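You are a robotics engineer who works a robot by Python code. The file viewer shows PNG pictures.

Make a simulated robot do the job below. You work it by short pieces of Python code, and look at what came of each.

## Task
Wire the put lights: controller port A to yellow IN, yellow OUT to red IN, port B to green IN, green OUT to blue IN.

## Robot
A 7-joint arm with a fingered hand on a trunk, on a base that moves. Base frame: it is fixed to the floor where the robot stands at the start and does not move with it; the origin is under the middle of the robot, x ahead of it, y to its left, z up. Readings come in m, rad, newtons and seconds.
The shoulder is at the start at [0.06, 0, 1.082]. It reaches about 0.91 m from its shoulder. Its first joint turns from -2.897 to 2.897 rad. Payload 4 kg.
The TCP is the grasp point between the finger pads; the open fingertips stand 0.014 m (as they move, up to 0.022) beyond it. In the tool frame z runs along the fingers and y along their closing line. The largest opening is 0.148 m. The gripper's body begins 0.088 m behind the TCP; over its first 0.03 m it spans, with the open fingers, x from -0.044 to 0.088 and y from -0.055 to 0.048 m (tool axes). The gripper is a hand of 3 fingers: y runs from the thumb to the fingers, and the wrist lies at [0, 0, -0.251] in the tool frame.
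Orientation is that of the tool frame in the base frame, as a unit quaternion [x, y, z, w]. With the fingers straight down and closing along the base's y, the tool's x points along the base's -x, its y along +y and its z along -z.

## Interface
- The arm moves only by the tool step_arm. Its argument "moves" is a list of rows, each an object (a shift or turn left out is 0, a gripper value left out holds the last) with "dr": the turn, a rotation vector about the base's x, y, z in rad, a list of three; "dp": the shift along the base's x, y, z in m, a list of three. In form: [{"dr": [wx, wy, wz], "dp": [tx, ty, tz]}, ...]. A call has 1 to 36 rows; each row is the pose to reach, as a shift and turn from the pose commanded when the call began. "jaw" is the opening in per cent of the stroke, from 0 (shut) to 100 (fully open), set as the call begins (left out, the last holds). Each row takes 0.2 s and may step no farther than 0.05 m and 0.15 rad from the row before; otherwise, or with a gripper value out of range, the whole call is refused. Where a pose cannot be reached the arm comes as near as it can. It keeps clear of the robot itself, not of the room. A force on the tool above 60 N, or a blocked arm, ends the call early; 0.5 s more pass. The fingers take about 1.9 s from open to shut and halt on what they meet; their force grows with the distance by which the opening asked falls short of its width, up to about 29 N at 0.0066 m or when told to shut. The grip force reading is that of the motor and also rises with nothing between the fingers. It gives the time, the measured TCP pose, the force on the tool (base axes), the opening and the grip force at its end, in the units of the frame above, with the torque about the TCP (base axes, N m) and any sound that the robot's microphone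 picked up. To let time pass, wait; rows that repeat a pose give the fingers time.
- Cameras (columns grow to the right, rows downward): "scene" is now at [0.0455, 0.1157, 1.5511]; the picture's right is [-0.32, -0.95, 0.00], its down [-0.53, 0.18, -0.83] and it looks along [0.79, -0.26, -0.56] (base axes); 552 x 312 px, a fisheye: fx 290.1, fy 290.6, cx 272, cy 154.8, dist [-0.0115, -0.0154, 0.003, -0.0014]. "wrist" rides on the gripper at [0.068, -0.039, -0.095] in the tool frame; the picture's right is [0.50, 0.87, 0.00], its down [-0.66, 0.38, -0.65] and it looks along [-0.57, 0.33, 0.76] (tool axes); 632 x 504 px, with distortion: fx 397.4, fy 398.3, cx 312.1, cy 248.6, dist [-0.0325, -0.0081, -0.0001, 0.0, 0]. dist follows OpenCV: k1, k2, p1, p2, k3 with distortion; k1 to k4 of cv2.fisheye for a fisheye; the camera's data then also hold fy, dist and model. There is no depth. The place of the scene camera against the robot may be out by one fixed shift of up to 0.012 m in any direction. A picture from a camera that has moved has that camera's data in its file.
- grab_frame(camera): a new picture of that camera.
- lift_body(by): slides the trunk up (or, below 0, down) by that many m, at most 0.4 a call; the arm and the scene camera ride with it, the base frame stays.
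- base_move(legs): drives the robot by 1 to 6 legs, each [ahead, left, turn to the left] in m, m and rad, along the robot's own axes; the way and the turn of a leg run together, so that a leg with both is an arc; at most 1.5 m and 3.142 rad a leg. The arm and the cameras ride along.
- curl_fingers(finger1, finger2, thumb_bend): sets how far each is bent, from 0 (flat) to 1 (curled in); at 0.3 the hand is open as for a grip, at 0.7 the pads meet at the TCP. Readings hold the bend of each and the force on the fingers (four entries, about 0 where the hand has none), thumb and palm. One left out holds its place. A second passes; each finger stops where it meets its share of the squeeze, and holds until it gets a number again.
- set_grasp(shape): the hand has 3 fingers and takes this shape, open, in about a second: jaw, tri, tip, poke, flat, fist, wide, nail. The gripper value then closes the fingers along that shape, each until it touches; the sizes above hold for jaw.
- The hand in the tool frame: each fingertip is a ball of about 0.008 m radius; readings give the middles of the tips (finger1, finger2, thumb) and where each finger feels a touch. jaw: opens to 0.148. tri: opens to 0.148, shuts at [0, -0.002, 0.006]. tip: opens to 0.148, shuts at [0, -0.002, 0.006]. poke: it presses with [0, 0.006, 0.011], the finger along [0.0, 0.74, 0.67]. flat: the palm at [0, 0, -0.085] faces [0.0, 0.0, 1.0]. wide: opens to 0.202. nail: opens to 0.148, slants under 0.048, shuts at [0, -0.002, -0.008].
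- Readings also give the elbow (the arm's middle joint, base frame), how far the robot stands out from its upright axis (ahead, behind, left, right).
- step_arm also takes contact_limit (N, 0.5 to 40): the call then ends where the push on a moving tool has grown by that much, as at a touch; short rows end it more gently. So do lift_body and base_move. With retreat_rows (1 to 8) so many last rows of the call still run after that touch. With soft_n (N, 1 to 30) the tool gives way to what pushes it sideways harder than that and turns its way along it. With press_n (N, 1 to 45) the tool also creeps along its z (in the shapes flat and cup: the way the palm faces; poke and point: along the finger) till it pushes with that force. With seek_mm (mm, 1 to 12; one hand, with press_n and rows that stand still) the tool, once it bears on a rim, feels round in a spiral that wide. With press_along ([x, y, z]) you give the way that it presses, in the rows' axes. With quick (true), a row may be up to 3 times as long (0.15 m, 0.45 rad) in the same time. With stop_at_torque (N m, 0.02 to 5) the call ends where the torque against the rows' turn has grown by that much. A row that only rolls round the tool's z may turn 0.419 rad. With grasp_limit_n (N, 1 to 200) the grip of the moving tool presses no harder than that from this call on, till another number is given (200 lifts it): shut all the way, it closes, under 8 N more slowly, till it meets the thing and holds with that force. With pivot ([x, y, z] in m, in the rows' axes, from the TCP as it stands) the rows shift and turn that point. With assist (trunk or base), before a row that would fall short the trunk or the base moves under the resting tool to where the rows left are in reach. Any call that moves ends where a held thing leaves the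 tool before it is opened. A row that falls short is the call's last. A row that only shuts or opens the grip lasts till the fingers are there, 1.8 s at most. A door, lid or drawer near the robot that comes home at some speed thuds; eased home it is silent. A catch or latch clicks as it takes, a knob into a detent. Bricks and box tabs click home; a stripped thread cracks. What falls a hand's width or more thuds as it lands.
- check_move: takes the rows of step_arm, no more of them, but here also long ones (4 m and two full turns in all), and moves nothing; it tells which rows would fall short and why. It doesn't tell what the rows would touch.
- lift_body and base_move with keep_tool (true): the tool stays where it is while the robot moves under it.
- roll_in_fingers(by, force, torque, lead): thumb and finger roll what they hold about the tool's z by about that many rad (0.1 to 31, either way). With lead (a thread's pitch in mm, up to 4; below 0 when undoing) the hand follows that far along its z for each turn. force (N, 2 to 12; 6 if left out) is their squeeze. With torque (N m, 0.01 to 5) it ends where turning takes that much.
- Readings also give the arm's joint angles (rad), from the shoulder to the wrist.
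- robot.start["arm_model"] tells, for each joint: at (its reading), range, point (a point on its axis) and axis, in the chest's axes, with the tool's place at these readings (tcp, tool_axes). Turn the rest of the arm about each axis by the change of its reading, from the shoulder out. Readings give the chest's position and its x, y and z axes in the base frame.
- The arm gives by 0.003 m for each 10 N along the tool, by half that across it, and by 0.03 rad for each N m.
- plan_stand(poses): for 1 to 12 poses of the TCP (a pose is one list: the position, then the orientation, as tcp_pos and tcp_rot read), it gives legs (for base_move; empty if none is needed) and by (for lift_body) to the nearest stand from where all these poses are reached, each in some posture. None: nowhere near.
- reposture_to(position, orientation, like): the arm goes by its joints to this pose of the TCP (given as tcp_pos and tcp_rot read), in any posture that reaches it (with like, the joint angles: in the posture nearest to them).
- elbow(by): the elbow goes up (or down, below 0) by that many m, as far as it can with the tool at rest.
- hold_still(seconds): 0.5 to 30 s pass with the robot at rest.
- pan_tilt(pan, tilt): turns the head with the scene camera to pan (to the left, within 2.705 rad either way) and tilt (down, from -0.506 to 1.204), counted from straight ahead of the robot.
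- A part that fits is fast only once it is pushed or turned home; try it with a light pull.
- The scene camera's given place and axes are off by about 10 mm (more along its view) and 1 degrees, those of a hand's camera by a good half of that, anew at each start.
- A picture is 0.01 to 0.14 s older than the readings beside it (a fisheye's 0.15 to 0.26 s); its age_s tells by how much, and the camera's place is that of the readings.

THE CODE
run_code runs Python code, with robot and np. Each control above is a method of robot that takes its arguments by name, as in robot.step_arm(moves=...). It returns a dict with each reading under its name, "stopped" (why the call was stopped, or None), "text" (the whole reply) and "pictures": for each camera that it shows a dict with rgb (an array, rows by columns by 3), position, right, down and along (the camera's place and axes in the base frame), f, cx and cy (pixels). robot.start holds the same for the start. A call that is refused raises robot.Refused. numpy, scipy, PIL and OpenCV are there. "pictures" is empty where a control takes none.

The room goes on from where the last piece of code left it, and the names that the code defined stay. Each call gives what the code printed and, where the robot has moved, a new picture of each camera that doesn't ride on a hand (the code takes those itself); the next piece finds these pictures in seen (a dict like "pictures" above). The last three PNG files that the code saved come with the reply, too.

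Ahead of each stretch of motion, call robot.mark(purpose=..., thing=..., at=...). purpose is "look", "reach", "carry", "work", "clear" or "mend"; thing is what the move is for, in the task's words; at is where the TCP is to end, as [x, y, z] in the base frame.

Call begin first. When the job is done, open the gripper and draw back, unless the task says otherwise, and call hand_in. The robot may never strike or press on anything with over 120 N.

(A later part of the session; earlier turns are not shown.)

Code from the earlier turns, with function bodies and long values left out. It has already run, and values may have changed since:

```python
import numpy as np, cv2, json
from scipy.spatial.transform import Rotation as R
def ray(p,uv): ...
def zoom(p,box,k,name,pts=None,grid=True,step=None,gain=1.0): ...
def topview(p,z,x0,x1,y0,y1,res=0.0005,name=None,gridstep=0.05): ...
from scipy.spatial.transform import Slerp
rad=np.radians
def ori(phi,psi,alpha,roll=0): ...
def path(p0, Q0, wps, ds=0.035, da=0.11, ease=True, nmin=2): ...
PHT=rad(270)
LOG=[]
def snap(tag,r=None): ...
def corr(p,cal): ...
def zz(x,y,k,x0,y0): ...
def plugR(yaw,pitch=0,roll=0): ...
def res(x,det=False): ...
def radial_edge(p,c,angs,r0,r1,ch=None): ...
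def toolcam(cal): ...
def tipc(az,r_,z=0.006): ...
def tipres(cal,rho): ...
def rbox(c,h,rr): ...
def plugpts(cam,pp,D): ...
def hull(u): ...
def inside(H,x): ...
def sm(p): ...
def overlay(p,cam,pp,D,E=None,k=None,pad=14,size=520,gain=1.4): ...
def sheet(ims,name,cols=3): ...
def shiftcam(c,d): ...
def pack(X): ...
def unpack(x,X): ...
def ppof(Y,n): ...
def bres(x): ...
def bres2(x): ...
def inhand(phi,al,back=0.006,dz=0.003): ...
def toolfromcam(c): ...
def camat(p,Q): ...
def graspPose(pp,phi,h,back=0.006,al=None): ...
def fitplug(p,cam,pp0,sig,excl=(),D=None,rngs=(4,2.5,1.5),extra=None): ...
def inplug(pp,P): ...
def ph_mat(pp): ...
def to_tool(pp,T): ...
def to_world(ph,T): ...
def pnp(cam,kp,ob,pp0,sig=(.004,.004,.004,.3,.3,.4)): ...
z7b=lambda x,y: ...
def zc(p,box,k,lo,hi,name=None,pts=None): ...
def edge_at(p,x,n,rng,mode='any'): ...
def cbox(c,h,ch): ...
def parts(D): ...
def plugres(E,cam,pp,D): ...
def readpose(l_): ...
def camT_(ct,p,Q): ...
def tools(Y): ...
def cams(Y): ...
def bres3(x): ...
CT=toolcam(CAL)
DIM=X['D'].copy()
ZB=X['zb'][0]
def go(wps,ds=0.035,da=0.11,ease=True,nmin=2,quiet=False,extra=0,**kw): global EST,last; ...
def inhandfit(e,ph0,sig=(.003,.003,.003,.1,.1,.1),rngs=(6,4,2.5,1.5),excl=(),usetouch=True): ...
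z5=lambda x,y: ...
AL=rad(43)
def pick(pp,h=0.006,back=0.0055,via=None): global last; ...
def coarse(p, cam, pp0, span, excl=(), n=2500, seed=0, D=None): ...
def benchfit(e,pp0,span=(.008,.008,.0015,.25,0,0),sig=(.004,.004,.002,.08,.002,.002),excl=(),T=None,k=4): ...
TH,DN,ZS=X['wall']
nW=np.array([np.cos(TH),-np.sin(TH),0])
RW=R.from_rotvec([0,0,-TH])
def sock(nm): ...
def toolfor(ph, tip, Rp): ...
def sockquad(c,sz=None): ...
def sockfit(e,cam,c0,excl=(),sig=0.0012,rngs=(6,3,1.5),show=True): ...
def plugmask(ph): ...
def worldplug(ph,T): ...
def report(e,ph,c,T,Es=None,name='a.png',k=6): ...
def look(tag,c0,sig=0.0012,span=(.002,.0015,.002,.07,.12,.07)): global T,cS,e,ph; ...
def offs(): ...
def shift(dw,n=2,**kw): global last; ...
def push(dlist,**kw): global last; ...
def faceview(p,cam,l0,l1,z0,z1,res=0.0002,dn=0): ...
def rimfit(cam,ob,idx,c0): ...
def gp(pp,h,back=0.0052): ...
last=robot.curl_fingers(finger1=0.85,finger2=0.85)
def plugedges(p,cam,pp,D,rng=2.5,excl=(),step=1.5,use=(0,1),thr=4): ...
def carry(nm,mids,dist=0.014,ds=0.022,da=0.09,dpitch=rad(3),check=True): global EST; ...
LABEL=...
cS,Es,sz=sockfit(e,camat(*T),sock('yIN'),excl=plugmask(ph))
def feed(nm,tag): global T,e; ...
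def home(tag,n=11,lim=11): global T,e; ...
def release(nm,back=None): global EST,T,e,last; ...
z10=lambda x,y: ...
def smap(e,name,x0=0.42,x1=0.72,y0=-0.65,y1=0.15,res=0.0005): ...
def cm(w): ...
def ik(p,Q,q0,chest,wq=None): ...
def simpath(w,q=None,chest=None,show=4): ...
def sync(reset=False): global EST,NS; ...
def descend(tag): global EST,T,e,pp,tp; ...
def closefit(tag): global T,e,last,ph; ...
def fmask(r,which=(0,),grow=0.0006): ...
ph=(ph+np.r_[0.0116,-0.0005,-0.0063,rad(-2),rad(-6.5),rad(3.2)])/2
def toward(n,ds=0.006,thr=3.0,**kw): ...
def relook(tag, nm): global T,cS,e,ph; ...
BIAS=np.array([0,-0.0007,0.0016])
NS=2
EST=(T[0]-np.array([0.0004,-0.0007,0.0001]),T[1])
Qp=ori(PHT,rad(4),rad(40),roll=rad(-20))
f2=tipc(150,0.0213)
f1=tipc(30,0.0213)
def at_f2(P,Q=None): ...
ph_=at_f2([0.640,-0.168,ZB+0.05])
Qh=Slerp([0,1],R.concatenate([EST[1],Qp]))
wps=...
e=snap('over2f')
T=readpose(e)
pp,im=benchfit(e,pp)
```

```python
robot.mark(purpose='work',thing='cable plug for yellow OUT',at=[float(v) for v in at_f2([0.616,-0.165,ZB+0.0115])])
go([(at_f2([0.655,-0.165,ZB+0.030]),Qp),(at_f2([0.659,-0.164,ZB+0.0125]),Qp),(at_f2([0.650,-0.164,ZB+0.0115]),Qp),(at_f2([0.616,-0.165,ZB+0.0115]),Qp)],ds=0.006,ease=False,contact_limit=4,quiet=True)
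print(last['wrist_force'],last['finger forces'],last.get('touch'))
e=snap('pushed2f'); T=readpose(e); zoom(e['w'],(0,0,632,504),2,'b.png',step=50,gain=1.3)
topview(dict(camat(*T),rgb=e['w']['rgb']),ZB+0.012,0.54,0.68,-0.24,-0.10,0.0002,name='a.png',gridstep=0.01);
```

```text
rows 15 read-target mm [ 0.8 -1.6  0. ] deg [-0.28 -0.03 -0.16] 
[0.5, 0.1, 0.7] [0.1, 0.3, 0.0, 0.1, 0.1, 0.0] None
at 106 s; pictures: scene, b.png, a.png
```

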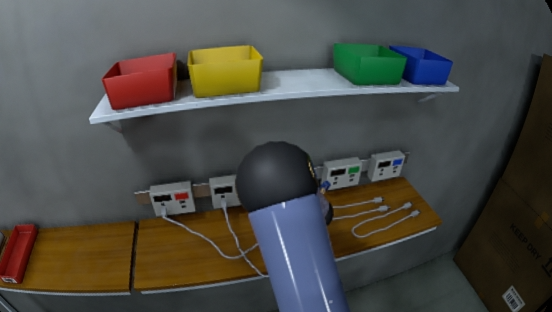

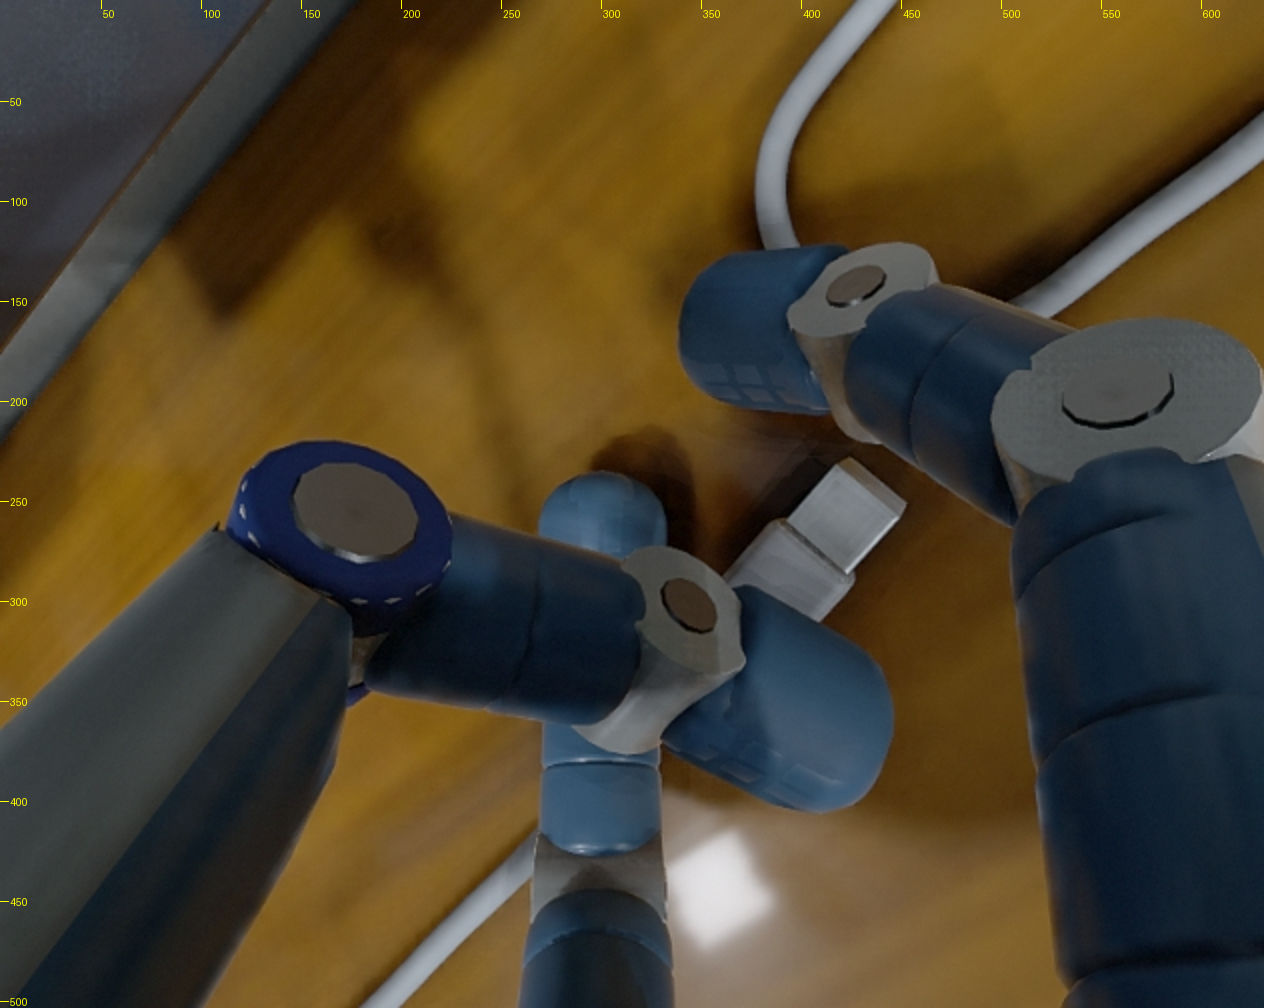

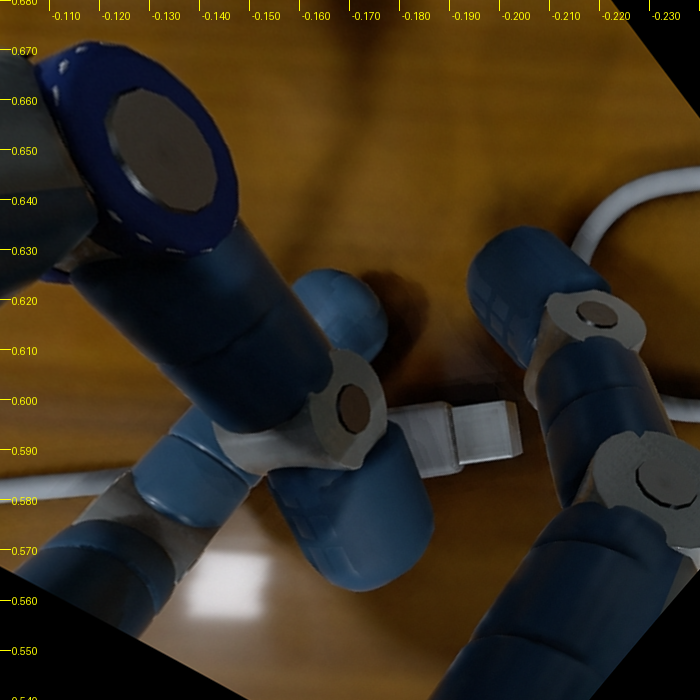

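```python
robot.mark(purpose='work',thing='cable plug for yellow OUT',at=[float(v) for v in at_f2([0.576,-0.167,ZB+0.0115])])
go([(at_f2([0.576,-0.167,ZB+0.0115]),Qp)],ds=0.006,ease=False,contact_limit=4,quiet=True)
print(last['wrist_force'],last['finger forces'],last.get('touch'))
e=snap('pushed2f_b'); T=readpose(e); zoom(e['w'],(0,0,632,504),2,'b.png',step=50,gain=1.3)
topview(dict(camat(*T),rgb=e['w']['rgb']),ZB+0.012,0.50,0.64,-0.24,-0.10,0.0002,name='a.png',gridstep=0.01);
```

```text
rows 7 read-target mm [-0.9 -1.8 -0.2] deg [-0.28 -0.03 -0.16] 
[0.1, -1.0, -0.4] [0.0, 0.1, 0.0, 0.1, 0.1, 0.0] None
at 109 s; pictures: scene, b.png, a.png
```

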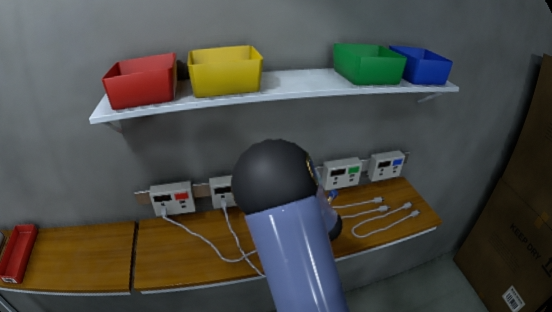

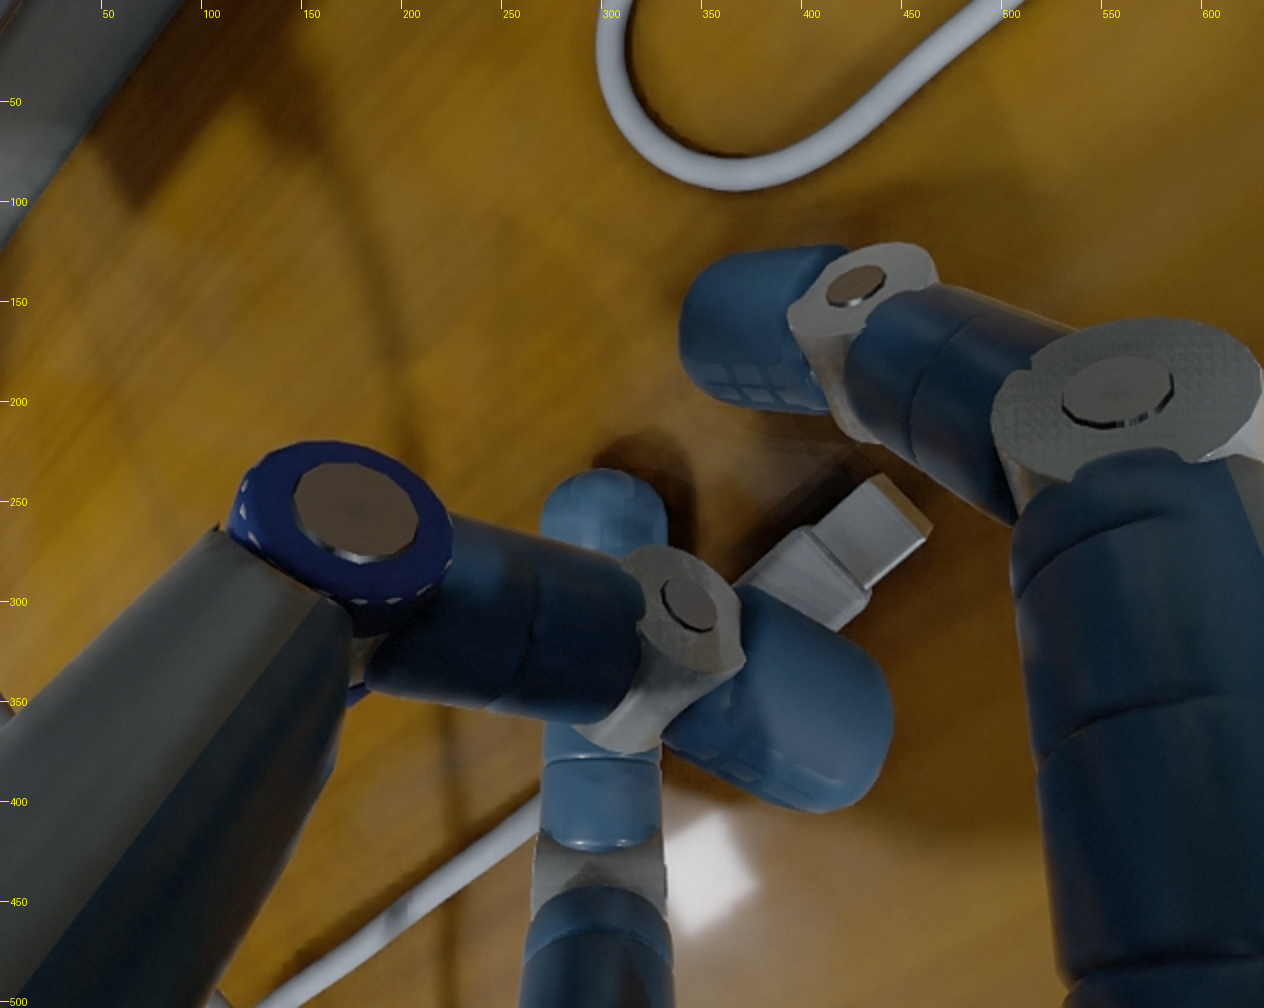

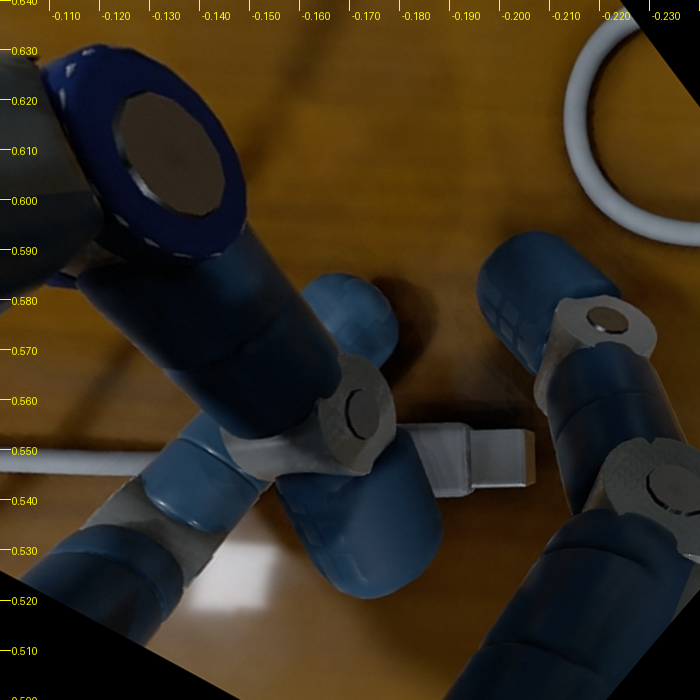

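```python
import inspect
print(EST[0],EST[1].as_quat(),NS)
```

```text
[ 0.5812 -0.1801  0.8885] [ 0.7173 -0.5877  0.3491 -0.1351] 3
at 109 s; pictures: none, as the robot has not moved
```

```python
e=snap('pre4'); T=readpose(e)
pp=np.array([0.548,-0.180,ZB+DIM[2]/2,rad(-90),0,0])
smap(e,'a.png',x0=0.40,x1=0.72,y0=-0.65,y1=0.2,res=0.0007)
zoom(e['w'],(0,0,632,504),2,'b.png',step=50,gain=1.3)
pc,Qc=gp(pp,0.03); print(pc,Qc.as_quat(), np.degrees((Qc*EST[1].inv()).as_rotvec()))
Qh=Slerp([0,1],R.concatenate([EST[1],Qc]))
w=[(EST[0]+[0.004,0,0.02],EST[1]),(EST[0]+[-0.005,0,0.036],Qh(0.3)),(pc+[0.005,0,0.01],Qh(0.8)),(pc,Qc)]
cm(path(*EST,w,ds=0.03,da=0.14))
print(last['joint angles'],last['fingertips'])
```

```text
[ 0.548  -0.174   0.9004] [ 0.      0.9304 -0.3665  0.    ] [ 14.0978 -17.6898 -92.405 ]
every row is in reach
[-0.239, 0.682, -0.686, 2.152, 2.464, 0.478, 0.391] [[0.0199, 0.0116, 0.0064], [-0.018, 0.0104, 0.0058], [0.0002, 0.0277, -0.0384]]
at 109 s; pictures: scene, a.png, b.png
```

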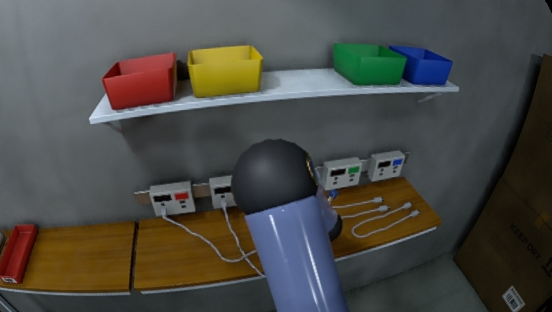

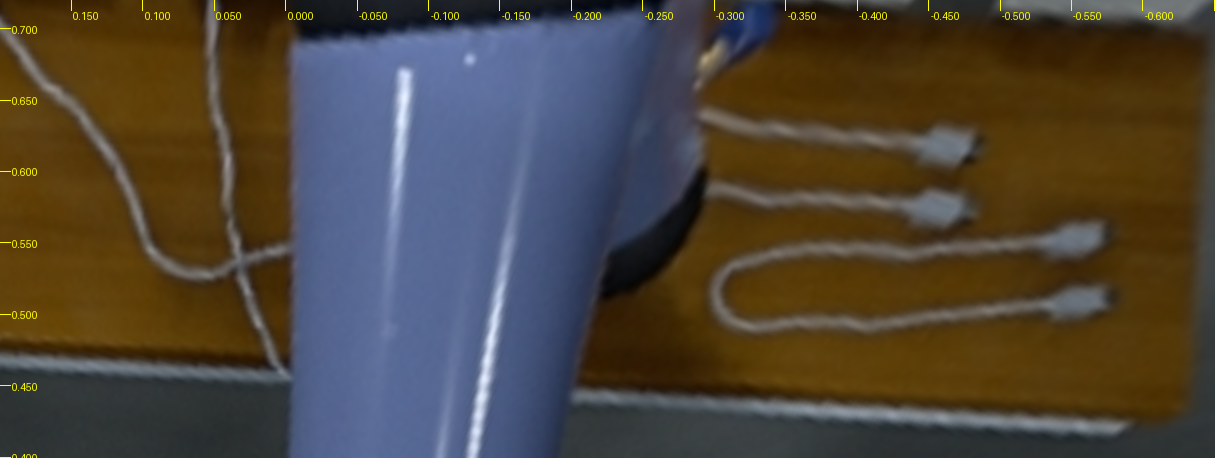

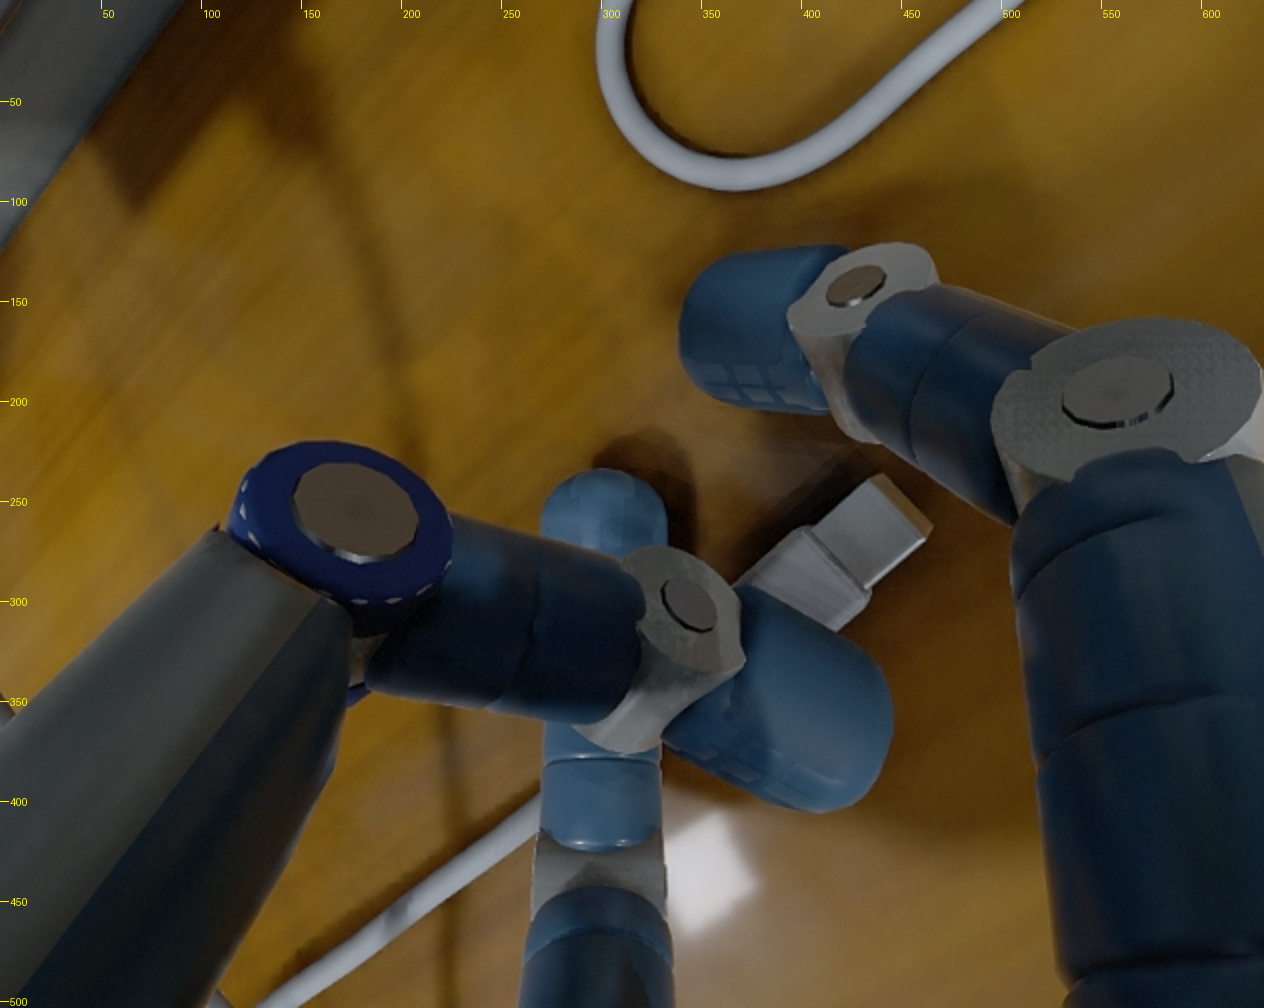

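```python
robot.mark(purpose='reach',thing='loose plug of the red IN cable',at=[float(v) for v in gp(pp,0.003)[0]])
go(w,ds=0.025,da=0.13)
e=snap('hov4'); T=readpose(e); sync(reset=True)
zoom(e['w'],(0,0,632,504),2,'a.png',step=50,gain=1.3)
pp,im=benchfit(e,pp); im.save('b.png')
```

```text
stopped None
clock 112.3
tcp_pos [0.5476, -0.1753, 0.8991]
tcp_rot [0.0, 0.93, -0.366, -0.001]
wrist_force [-0.3, 0.9, -0.3]
wrist_torque [0.03, -0.01, 0.01]
finger_gap 0.0365
finger_force 0.1
bend [0.63, 0.63, 1.0]
finger forces [0.0, 0.0, 0.1, 0.0, 0.0, 0.0]
fingertips [[0.0199, 0.0116, 0.0064], [-0.0182, 0.0101, 0.0049], [0.0002, 0.0277, -0.0384]]
joint angles [-0.436, 0.84, -0.621, 1.712, 2.684, -0.744, 1.909]
elbow [0.3144, 0.0938, 1.284]
chest position [-0.0001, 0.0002, 1.0832]
* joints allow a turn about the tool's z of [1.222, -5.411]
rows 17 read-target mm [-0.4 -1.3 -1.3] deg [ 0.04  0.11 -0.04] 
actual-commanded mm [0. 0. 0.]
coarse score 2.68
fit n 100 rms 0.26 d mm [ 0.13  0.06 -0.28] deg [-0.1 -0.   0. ] sd [0.25 0.17 0.42 0.22 0.11 0.11]
plug [ 0.5494 -0.1749  0.8669] [-97.3  -0.    0. ]
at 112 s; pictures: scene, a.png, b.png
```

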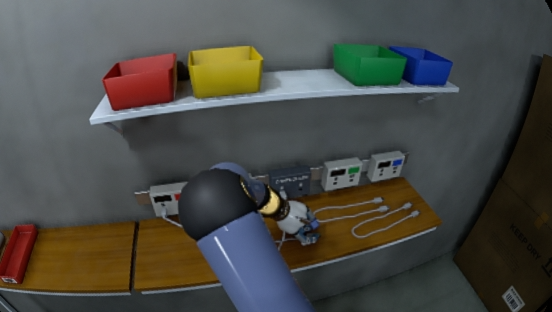

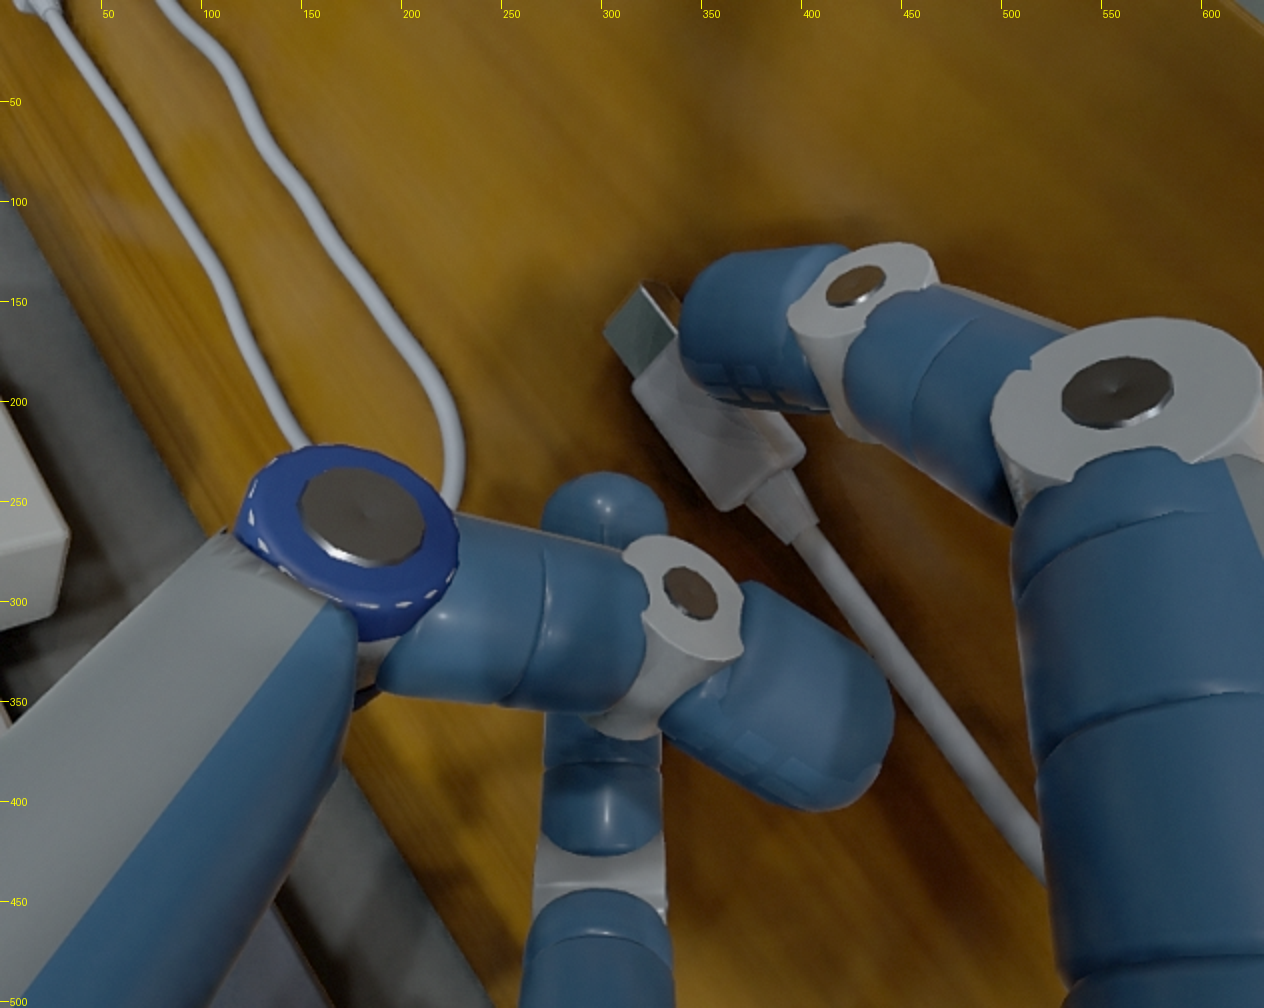

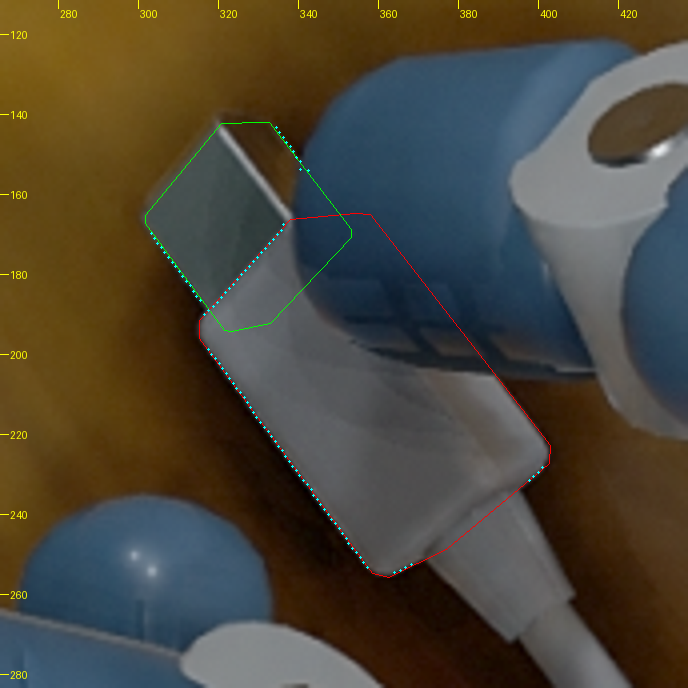

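```python
cm([gp(pp,0.015),gp(pp,0.003)])
robot.mark(purpose='reach',thing='loose plug of the red IN cable',at=[float(v) for v in gp(pp,0.003)[0]])
ok=descend('down4'); print(ok,last['joint angles'])
if ok: closefit('grip4')
```

```text
every row is in reach
rows 10 read-target mm [ 0.1 -0.   7.1] deg [ 0.36 -0.01  0.14] stopped in row 10: the force on the tool changed by as much as was ask
[-2.2, -1.0, 6.0] [3.2, 3.1, 0.0, 0.1, 0.0, 0.2]
coarse score 3.31
fit n 139 rms 0.49 d mm [ 0.24 -0.05 -0.14] deg [-0.2 -0.   0. ] sd [0.15 0.15 0.24 0.23 0.12 0.12]
plug [ 0.5517 -0.1731  0.8659] [-96.8  -0.    0. ]
tips [[-6.6, -17.9, 3.4], [-5.6, 17.0, 2.8], [-48.9, -1.2, 24.1]]
True [-0.265, 0.859, -0.384, 1.604, 2.553, -0.906, 2.103]
[-0.4, 0.6, 0.0] [5.6, 5.7, 0.0, 0.0, 0.0, 0.0]
[-0.5, 0.3, -0.4] [11.2, 11.0, 0.0, 0.1, 0.1, 0.1]
coarse score 2.85
fit n 115 rms 0.37 d mm [ 0.1   0.3  -0.09] deg [0.3 1.3 0.4] sd [0.18 0.22 0.29 0.68 1.03 1.16]
in hand mm [ 7.4 -0.4 -5.9] yaw pitch roll [-0.1 -4.8  3.2]
touch in plug [[-6.0, -7.3, 4.0], [-6.0, 7.4, 3.0]]
tips in plug [[-4.8, -12.1, 3.1], [-5.2, 12.8, 2.4], [-53.7, 0.7, 21.0]]
at 117 s; pictures: scene, b.png, a.png
```

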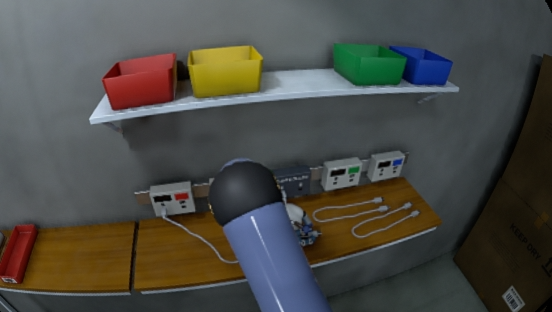

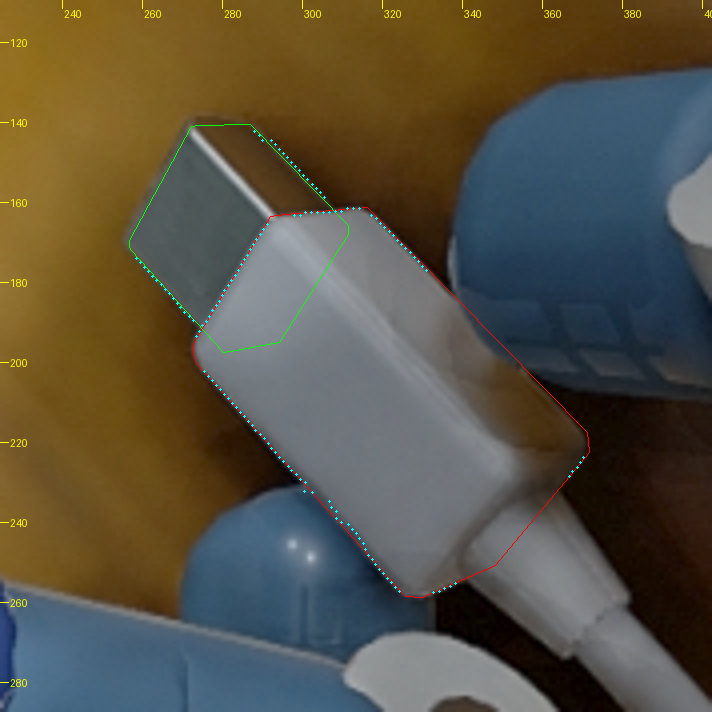

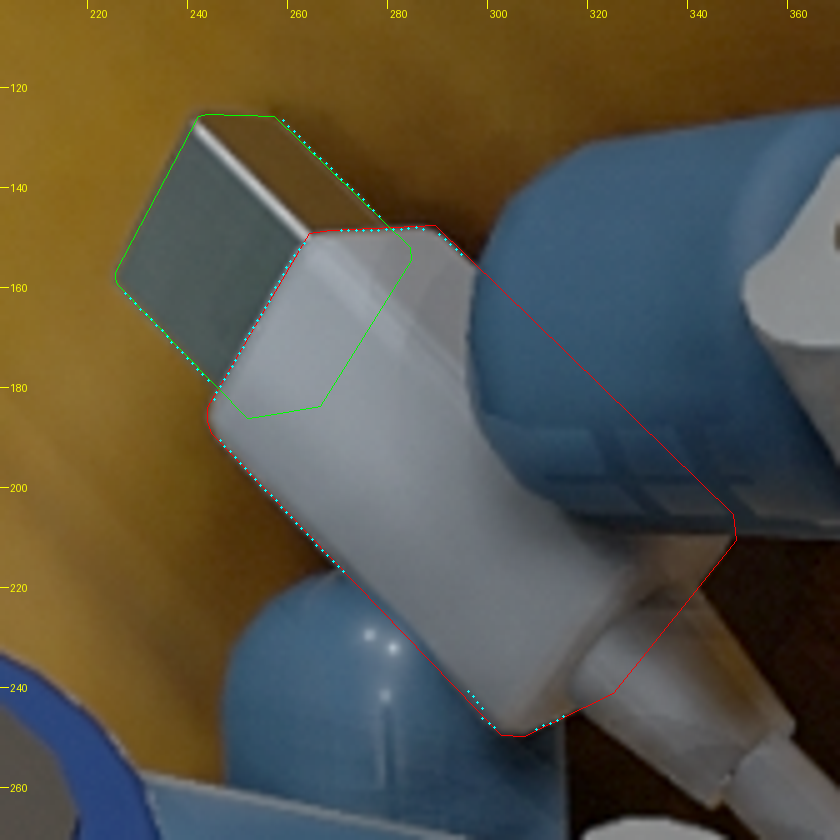

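```python
EST=T;NS=1; p0=T[0].copy(); print(LABEL)
ok=carry('yOUT',lambda pt:[(p0+[0,0.003,0.03],0.02),((0.553,-0.125,0.948),0.38),((0.58,-0.045,0.958),0.82),(pt-nW*0.022+[0,-0.003,0.002],1.0)],ds=0.024,da=0.1,dpitch=rad(2))
if ok:
    print(last['stopped'])
    e=snap('c4'); zoom(e['w'],(0,0,632,504),2,'c.png',step=50,gain=1.3)
    look('l4',sock('yOUT'),span=(.003,.002,.003,.12,.2,.12)); sync()
```

```text
{'A': 'controller port A', 'B': 'controller port B', 'yIN': 'yellow IN', 'yOUT': 'yellow OUT', 'rIN': 'red IN', 'gIN': 'green IN', 'gOUT': 'green OUT', 'bIN': 'blue IN'}
every row is in reach
rows 23 read-target mm [-1.5  0.4  0.7] deg [-0.1  -0.45 -0.29] 
[-0.3, -0.2, -0.6] [11.1, 11.0, 0.0, 0.0, 0.0, 0.0] [0.079, 0.492, 0.157, 1.902, 2.142, -0.213, 1.014]
None
coarse score 2.46
fit n 126 rms 0.3 d mm [-0.39 -0.28  0.52] deg [ 0.6  1.5 -0.4] sd [0.19 0.21 0.27 0.69 1.03 1.53]
in hand mm [ 8. -0. -6.] yaw pitch roll [ -2.4 -12.6   3.3]
touch in plug [[-5.7, -5.8, 5.3], [-5.8, 7.7, 4.5]]
tips in plug [[-4.5, -12.7, 3.9], [-5.7, 12.2, 3.5], [-50.8, -1.6, 28.5]]
socket n [15 34 15 36] rms 0.13 shift n,l,z mm [ 0.15 -0.31 -0.25] size [12.96  9.  ]
tip-socket n,l,z mm [-14.18   0.19   5.02] yaw pitch roll [-2.3 -6.4 -0.3]
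actual-commanded mm [-0.2  0.6  0.3]
at 122 s; pictures: scene, c.png, b.png, a.png
```

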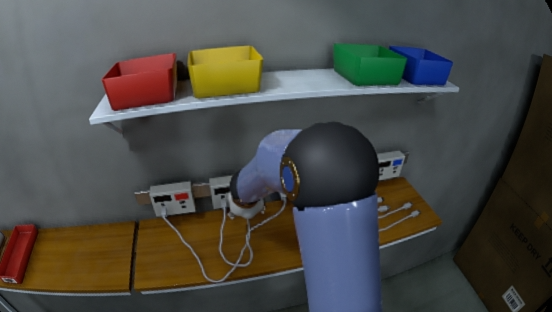

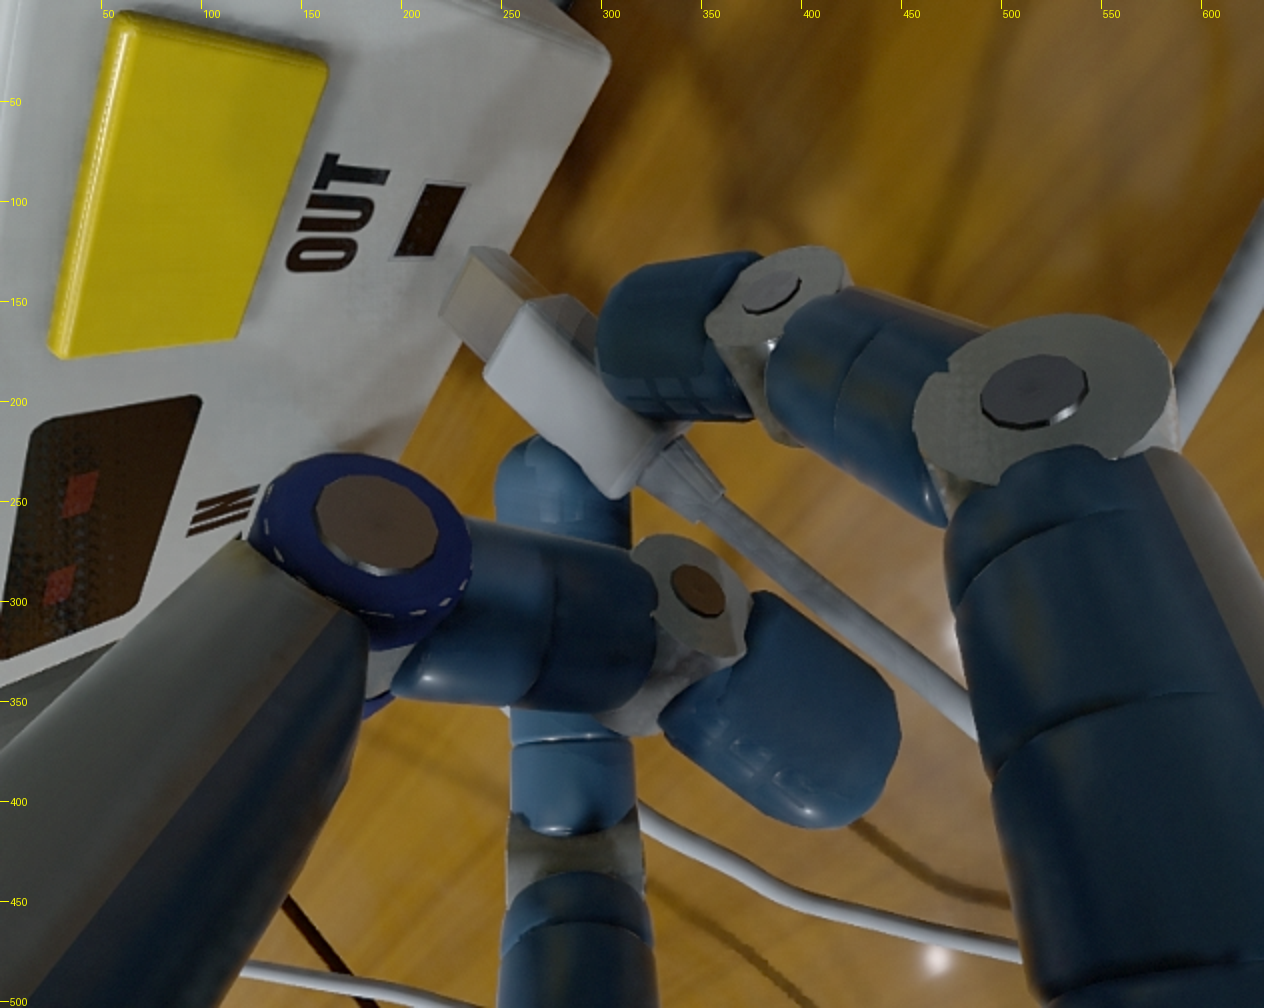

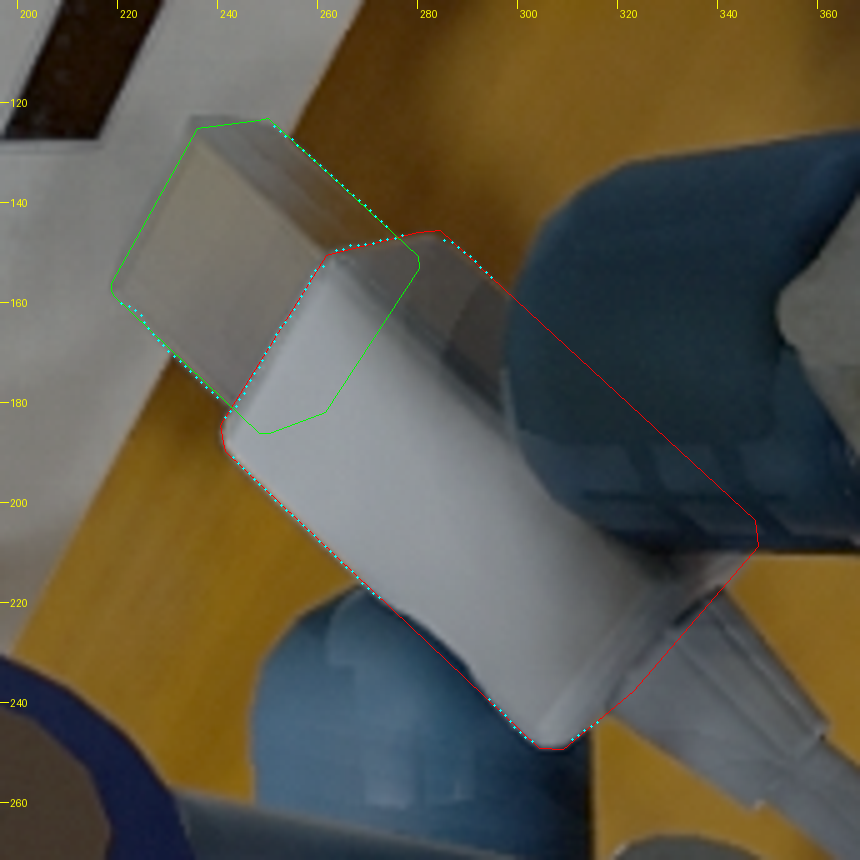

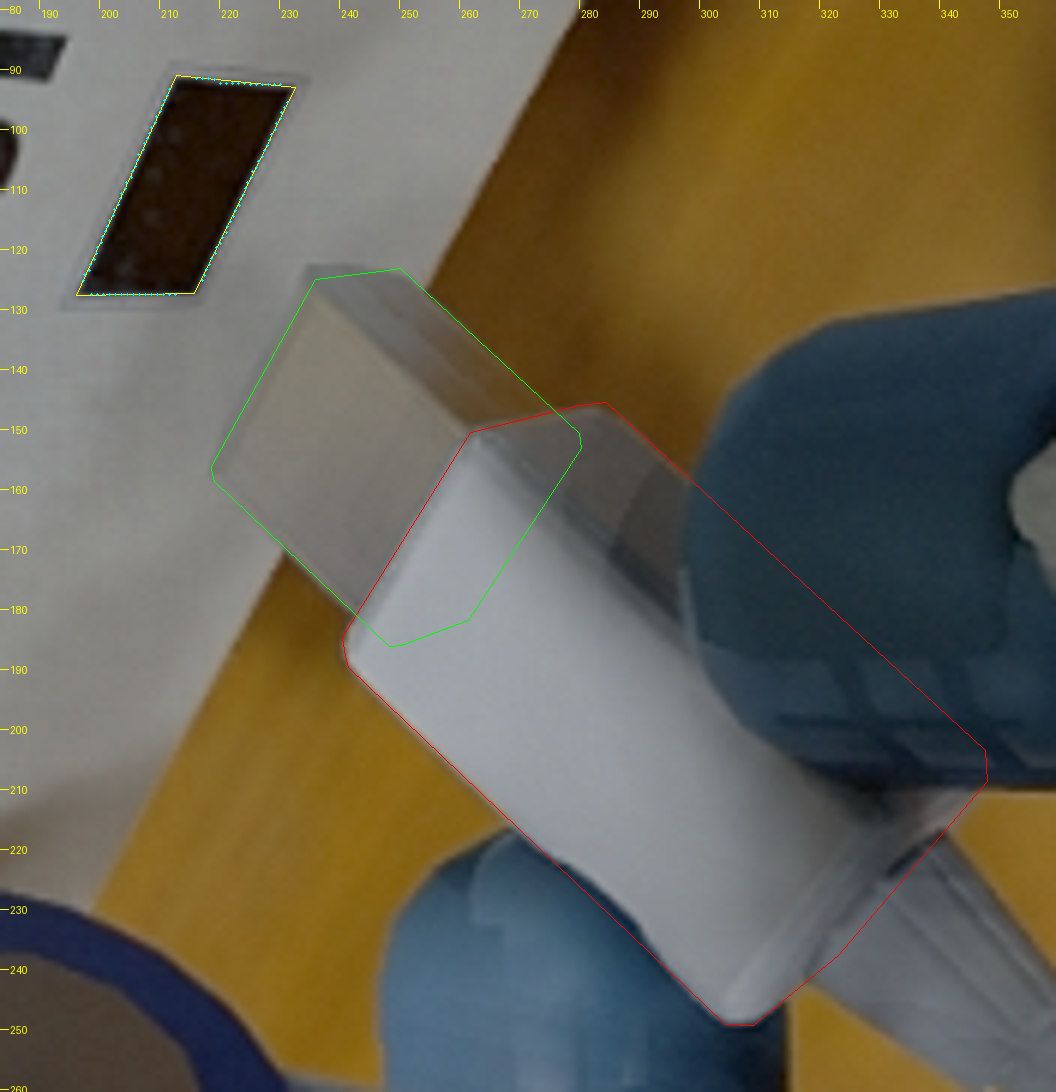

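```python
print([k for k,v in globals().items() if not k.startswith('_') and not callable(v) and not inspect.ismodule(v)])
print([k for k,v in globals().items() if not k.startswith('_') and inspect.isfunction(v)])
print(PHT,np.degrees(AL))
for l in LOG: print(l['tag'],end=' ')
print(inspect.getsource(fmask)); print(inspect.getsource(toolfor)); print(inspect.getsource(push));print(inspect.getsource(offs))
```

```text
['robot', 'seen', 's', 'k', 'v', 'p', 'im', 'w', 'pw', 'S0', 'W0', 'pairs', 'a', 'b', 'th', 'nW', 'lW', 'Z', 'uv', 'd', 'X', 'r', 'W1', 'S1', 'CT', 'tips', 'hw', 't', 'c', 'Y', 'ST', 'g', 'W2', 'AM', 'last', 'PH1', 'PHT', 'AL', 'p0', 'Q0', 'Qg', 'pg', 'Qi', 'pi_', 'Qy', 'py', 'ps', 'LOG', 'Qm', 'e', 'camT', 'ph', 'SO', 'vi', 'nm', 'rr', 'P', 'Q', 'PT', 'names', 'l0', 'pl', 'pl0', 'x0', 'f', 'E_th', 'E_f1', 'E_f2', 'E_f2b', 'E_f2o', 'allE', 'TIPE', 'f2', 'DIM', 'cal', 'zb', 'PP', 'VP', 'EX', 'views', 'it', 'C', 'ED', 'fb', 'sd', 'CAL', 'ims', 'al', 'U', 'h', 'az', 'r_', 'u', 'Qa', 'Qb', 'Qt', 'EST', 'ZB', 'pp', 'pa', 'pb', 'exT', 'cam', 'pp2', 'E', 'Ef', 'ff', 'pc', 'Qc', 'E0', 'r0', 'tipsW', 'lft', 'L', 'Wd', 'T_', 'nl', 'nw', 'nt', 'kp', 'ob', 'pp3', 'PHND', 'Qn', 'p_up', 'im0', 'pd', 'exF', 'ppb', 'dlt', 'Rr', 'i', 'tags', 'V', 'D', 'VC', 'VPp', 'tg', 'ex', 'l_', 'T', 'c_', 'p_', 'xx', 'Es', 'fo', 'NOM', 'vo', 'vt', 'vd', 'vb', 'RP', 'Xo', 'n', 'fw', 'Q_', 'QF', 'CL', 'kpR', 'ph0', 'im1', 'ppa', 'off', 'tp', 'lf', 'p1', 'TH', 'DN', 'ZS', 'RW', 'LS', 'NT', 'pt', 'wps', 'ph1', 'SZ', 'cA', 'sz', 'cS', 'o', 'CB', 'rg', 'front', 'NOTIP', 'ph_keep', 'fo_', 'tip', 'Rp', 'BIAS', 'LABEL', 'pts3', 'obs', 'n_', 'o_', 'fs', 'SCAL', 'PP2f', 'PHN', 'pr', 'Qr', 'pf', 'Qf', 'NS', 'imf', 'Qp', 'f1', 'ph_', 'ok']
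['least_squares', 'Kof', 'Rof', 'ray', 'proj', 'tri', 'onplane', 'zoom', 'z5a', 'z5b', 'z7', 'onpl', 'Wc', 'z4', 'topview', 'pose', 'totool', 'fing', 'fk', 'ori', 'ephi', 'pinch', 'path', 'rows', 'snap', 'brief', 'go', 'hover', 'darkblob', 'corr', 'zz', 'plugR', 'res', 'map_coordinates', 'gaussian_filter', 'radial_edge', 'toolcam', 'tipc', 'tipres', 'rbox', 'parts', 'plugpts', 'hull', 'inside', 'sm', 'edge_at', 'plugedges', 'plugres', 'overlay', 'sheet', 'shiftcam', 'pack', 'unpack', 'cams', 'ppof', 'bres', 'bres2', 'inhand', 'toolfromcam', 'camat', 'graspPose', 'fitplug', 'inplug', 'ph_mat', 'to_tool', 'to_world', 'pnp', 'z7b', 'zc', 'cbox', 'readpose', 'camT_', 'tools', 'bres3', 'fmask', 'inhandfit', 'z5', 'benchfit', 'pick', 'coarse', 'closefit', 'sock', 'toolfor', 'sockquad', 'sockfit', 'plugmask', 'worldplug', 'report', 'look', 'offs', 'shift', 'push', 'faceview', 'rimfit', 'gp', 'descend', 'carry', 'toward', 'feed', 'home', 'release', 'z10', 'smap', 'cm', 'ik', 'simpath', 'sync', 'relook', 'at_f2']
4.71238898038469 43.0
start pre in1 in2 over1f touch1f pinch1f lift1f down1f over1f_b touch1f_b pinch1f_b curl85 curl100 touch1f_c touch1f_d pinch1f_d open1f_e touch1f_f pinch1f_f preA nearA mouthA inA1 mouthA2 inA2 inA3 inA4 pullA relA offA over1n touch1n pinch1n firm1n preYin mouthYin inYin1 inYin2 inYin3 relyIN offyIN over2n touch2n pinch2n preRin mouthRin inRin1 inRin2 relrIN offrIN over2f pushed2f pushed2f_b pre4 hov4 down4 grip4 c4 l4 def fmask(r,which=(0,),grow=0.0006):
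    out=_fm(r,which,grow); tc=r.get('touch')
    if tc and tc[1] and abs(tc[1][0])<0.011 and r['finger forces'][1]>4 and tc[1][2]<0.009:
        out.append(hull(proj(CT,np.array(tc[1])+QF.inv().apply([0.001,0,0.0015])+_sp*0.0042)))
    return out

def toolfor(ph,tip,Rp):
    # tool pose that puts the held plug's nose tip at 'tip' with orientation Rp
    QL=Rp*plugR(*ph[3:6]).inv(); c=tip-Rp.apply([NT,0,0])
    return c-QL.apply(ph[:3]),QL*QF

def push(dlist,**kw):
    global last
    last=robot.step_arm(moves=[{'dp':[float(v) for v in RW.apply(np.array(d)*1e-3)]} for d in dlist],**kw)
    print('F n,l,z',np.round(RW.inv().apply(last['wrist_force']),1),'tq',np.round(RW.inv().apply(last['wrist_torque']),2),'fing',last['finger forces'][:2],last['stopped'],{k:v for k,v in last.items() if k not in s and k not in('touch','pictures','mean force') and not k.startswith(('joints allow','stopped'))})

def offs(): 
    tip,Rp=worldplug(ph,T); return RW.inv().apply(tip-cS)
at 122 s; pictures: none, as the robot has not moved
```

```python
print(CT.keys())
def onx(uv,x):
    d=ray(CT,uv); d=np.ravel(d); o=np.array(CT['position']); return o+d*(x-o[0])/d[0]
K=onx((183,260),0.011); K2=onx((345,295),0.008); print(K,K2, onx((113,275),0.011), onx((235,262),0.011), onx((170,228),0.011), onx((0,360),0.011), onx((0,360),0.0),onx((110,268),0.0))
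K[0]=0
for tg in ['inA4','inYin3','inRin2']:
    l=[x for x in LOG if x['tag']==tg][-1]; Tq=readpose(l); Kw=Tq[0]+Tq[1].apply(K); zt=Tq[1].apply([0,0,1])
    print(tg,'lean',np.degrees(np.arccos(-zt[2])),'knuckle gap',DN-nW@Kw,'z',Kw[2]-ZS)
for dp in (0,3,6):
    p2=ph.copy(); p2[4]+=rad(dp)
    pt,Qt=toolfor(p2,cS+nW*0.012,RW); Kw=pt+Qt.apply(K); zt=Qt.apply([0,0,1]); print(dp,'lean',np.degrees(np.arccos(-zt[2])),'knuckle gap',DN-nW@Kw,'z',Kw[2]-ZS, 'palm',DN-nW@(pt+Qt.apply([0,-0.055,-0.088])), 'cam',DN-nW@(pt+Qt.apply([0.068,-0.039,-0.095])))
# button
cam=camat(*T)
```

```text
dict_keys(['position', 'right', 'down', 'along', 'f', 'cx', 'cy', 'fy', 'dist', 'model', 'age_s', 'rgb', '_sm'])
[ 0.011  -0.0257 -0.041 ] [ 0.008   0.0075 -0.0307] [ 0.011  -0.0338 -0.0485] [ 0.011  -0.0175 -0.037 ] [ 0.011  -0.0294 -0.0351] [ 0.011  -0.0397 -0.0642] [ 0.     -0.0423 -0.0588] [-0.     -0.0358 -0.0381]
inA4 lean 36.269387884489674 knuckle gap 0.016379706932086013 z 0.060147049958069077
inYin3 lean 34.87186485424987 knuckle gap 0.020551950027178578 z 0.058050842579373874
inRin2 lean 34.44497491767643 knuckle gap 0.02163926439521524 z 0.05935260193266456
0 lean 30.386222459852164 knuckle gap 0.01782464094191749 z 0.05565386729694066 palm 0.016318376626238917 cam 0.030839243761071944
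3 lean 33.37905171744357 knuckle gap 0.020746260992010823 z 0.05531346732431608 palm 0.022141126407759226 cam 0.03650136502139911
6 lean 36.37249625755461 knuckle gap 0.023646032240925652 z 0.054820882262071824 palm 0.02793820415895254 cam 0.04209845383552746
at 122 s; pictures: none, as the robot has not moved
```

```python
def toward(n,ds=0.006,thr=2.0,minlean=34.5,**kw):
    p2=ph.copy(); pt,Qt=toolfor(p2,cS+RW.apply(BIAS+[n,0,0]),RW)
    lean=np.degrees(np.arccos(-Qt.apply([0,0,1])[2])); resid=np.clip(minlean-lean,0,5)
    Rp=RW*R.from_rotvec([0,-rad(resid),0]); pt,Qt=toolfor(p2,cS+RW.apply(BIAS+[n,0,0]),Rp)
    print('lean',np.degrees(np.arccos(-Qt.apply([0,0,1])[2])),'resid',resid,'turn',np.degrees((Qt*T[1].inv()).magnitude()))
    if (Qt*T[1].inv()).magnitude()<rad(thr):
        Qt=EST[1]; pt=T[0]+RW.apply(BIAS+[n,0,0]-offs())
    else: Qt=Qt*T[1].inv()*EST[1]
    go([(pt,Qt)],ds=ds,da=0.04,quiet=True,**kw)
def gapK(): 
    Kw=T[0]+T[1].apply(K); print('knuckle centre gap mm',round((nW@cS-nW@Kw)*1e3,1))
toward(-0.005); relook('m4','yOUT'); gapK()
```

```text
lean 34.49686428401075 resid 4.1137775401478365 turn 3.212956113918088
rows 2 read-target mm [-0.2 -0.2  0.9] deg [-0.14 -0.21  0.03] 
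fit n 119 rms 0.37 d mm [-0.07 -0.03 -0.  ] deg [-0.1  0.1  0. ] sd [0.11 0.11 0.15 0.28 0.44 0.44]
in hand mm [ 7.9 -0.1 -6. ] yaw pitch roll [ -2.6 -12.5   3.3]
touch in plug [[-4.6, -7.0, 3.4], [-5.3, 8.2, 4.6]]
tips in plug [[-4.4, -12.7, 3.9], [-5.7, 12.2, 3.5], [-50.8, -1.7, 28.5]]
socket n [11 11 14 36] rms 0.17 shift n,l,z mm [-0.19 -1.13 -0.72] size [12.99  8.98]
tip-socket n,l,z mm [-4.65  0.35  2.42] yaw pitch roll [ 0.2 -3.8 -0.1]
knuckle centre gap mm 38.3
at 123 s; pictures: scene, b.png, a.png
```

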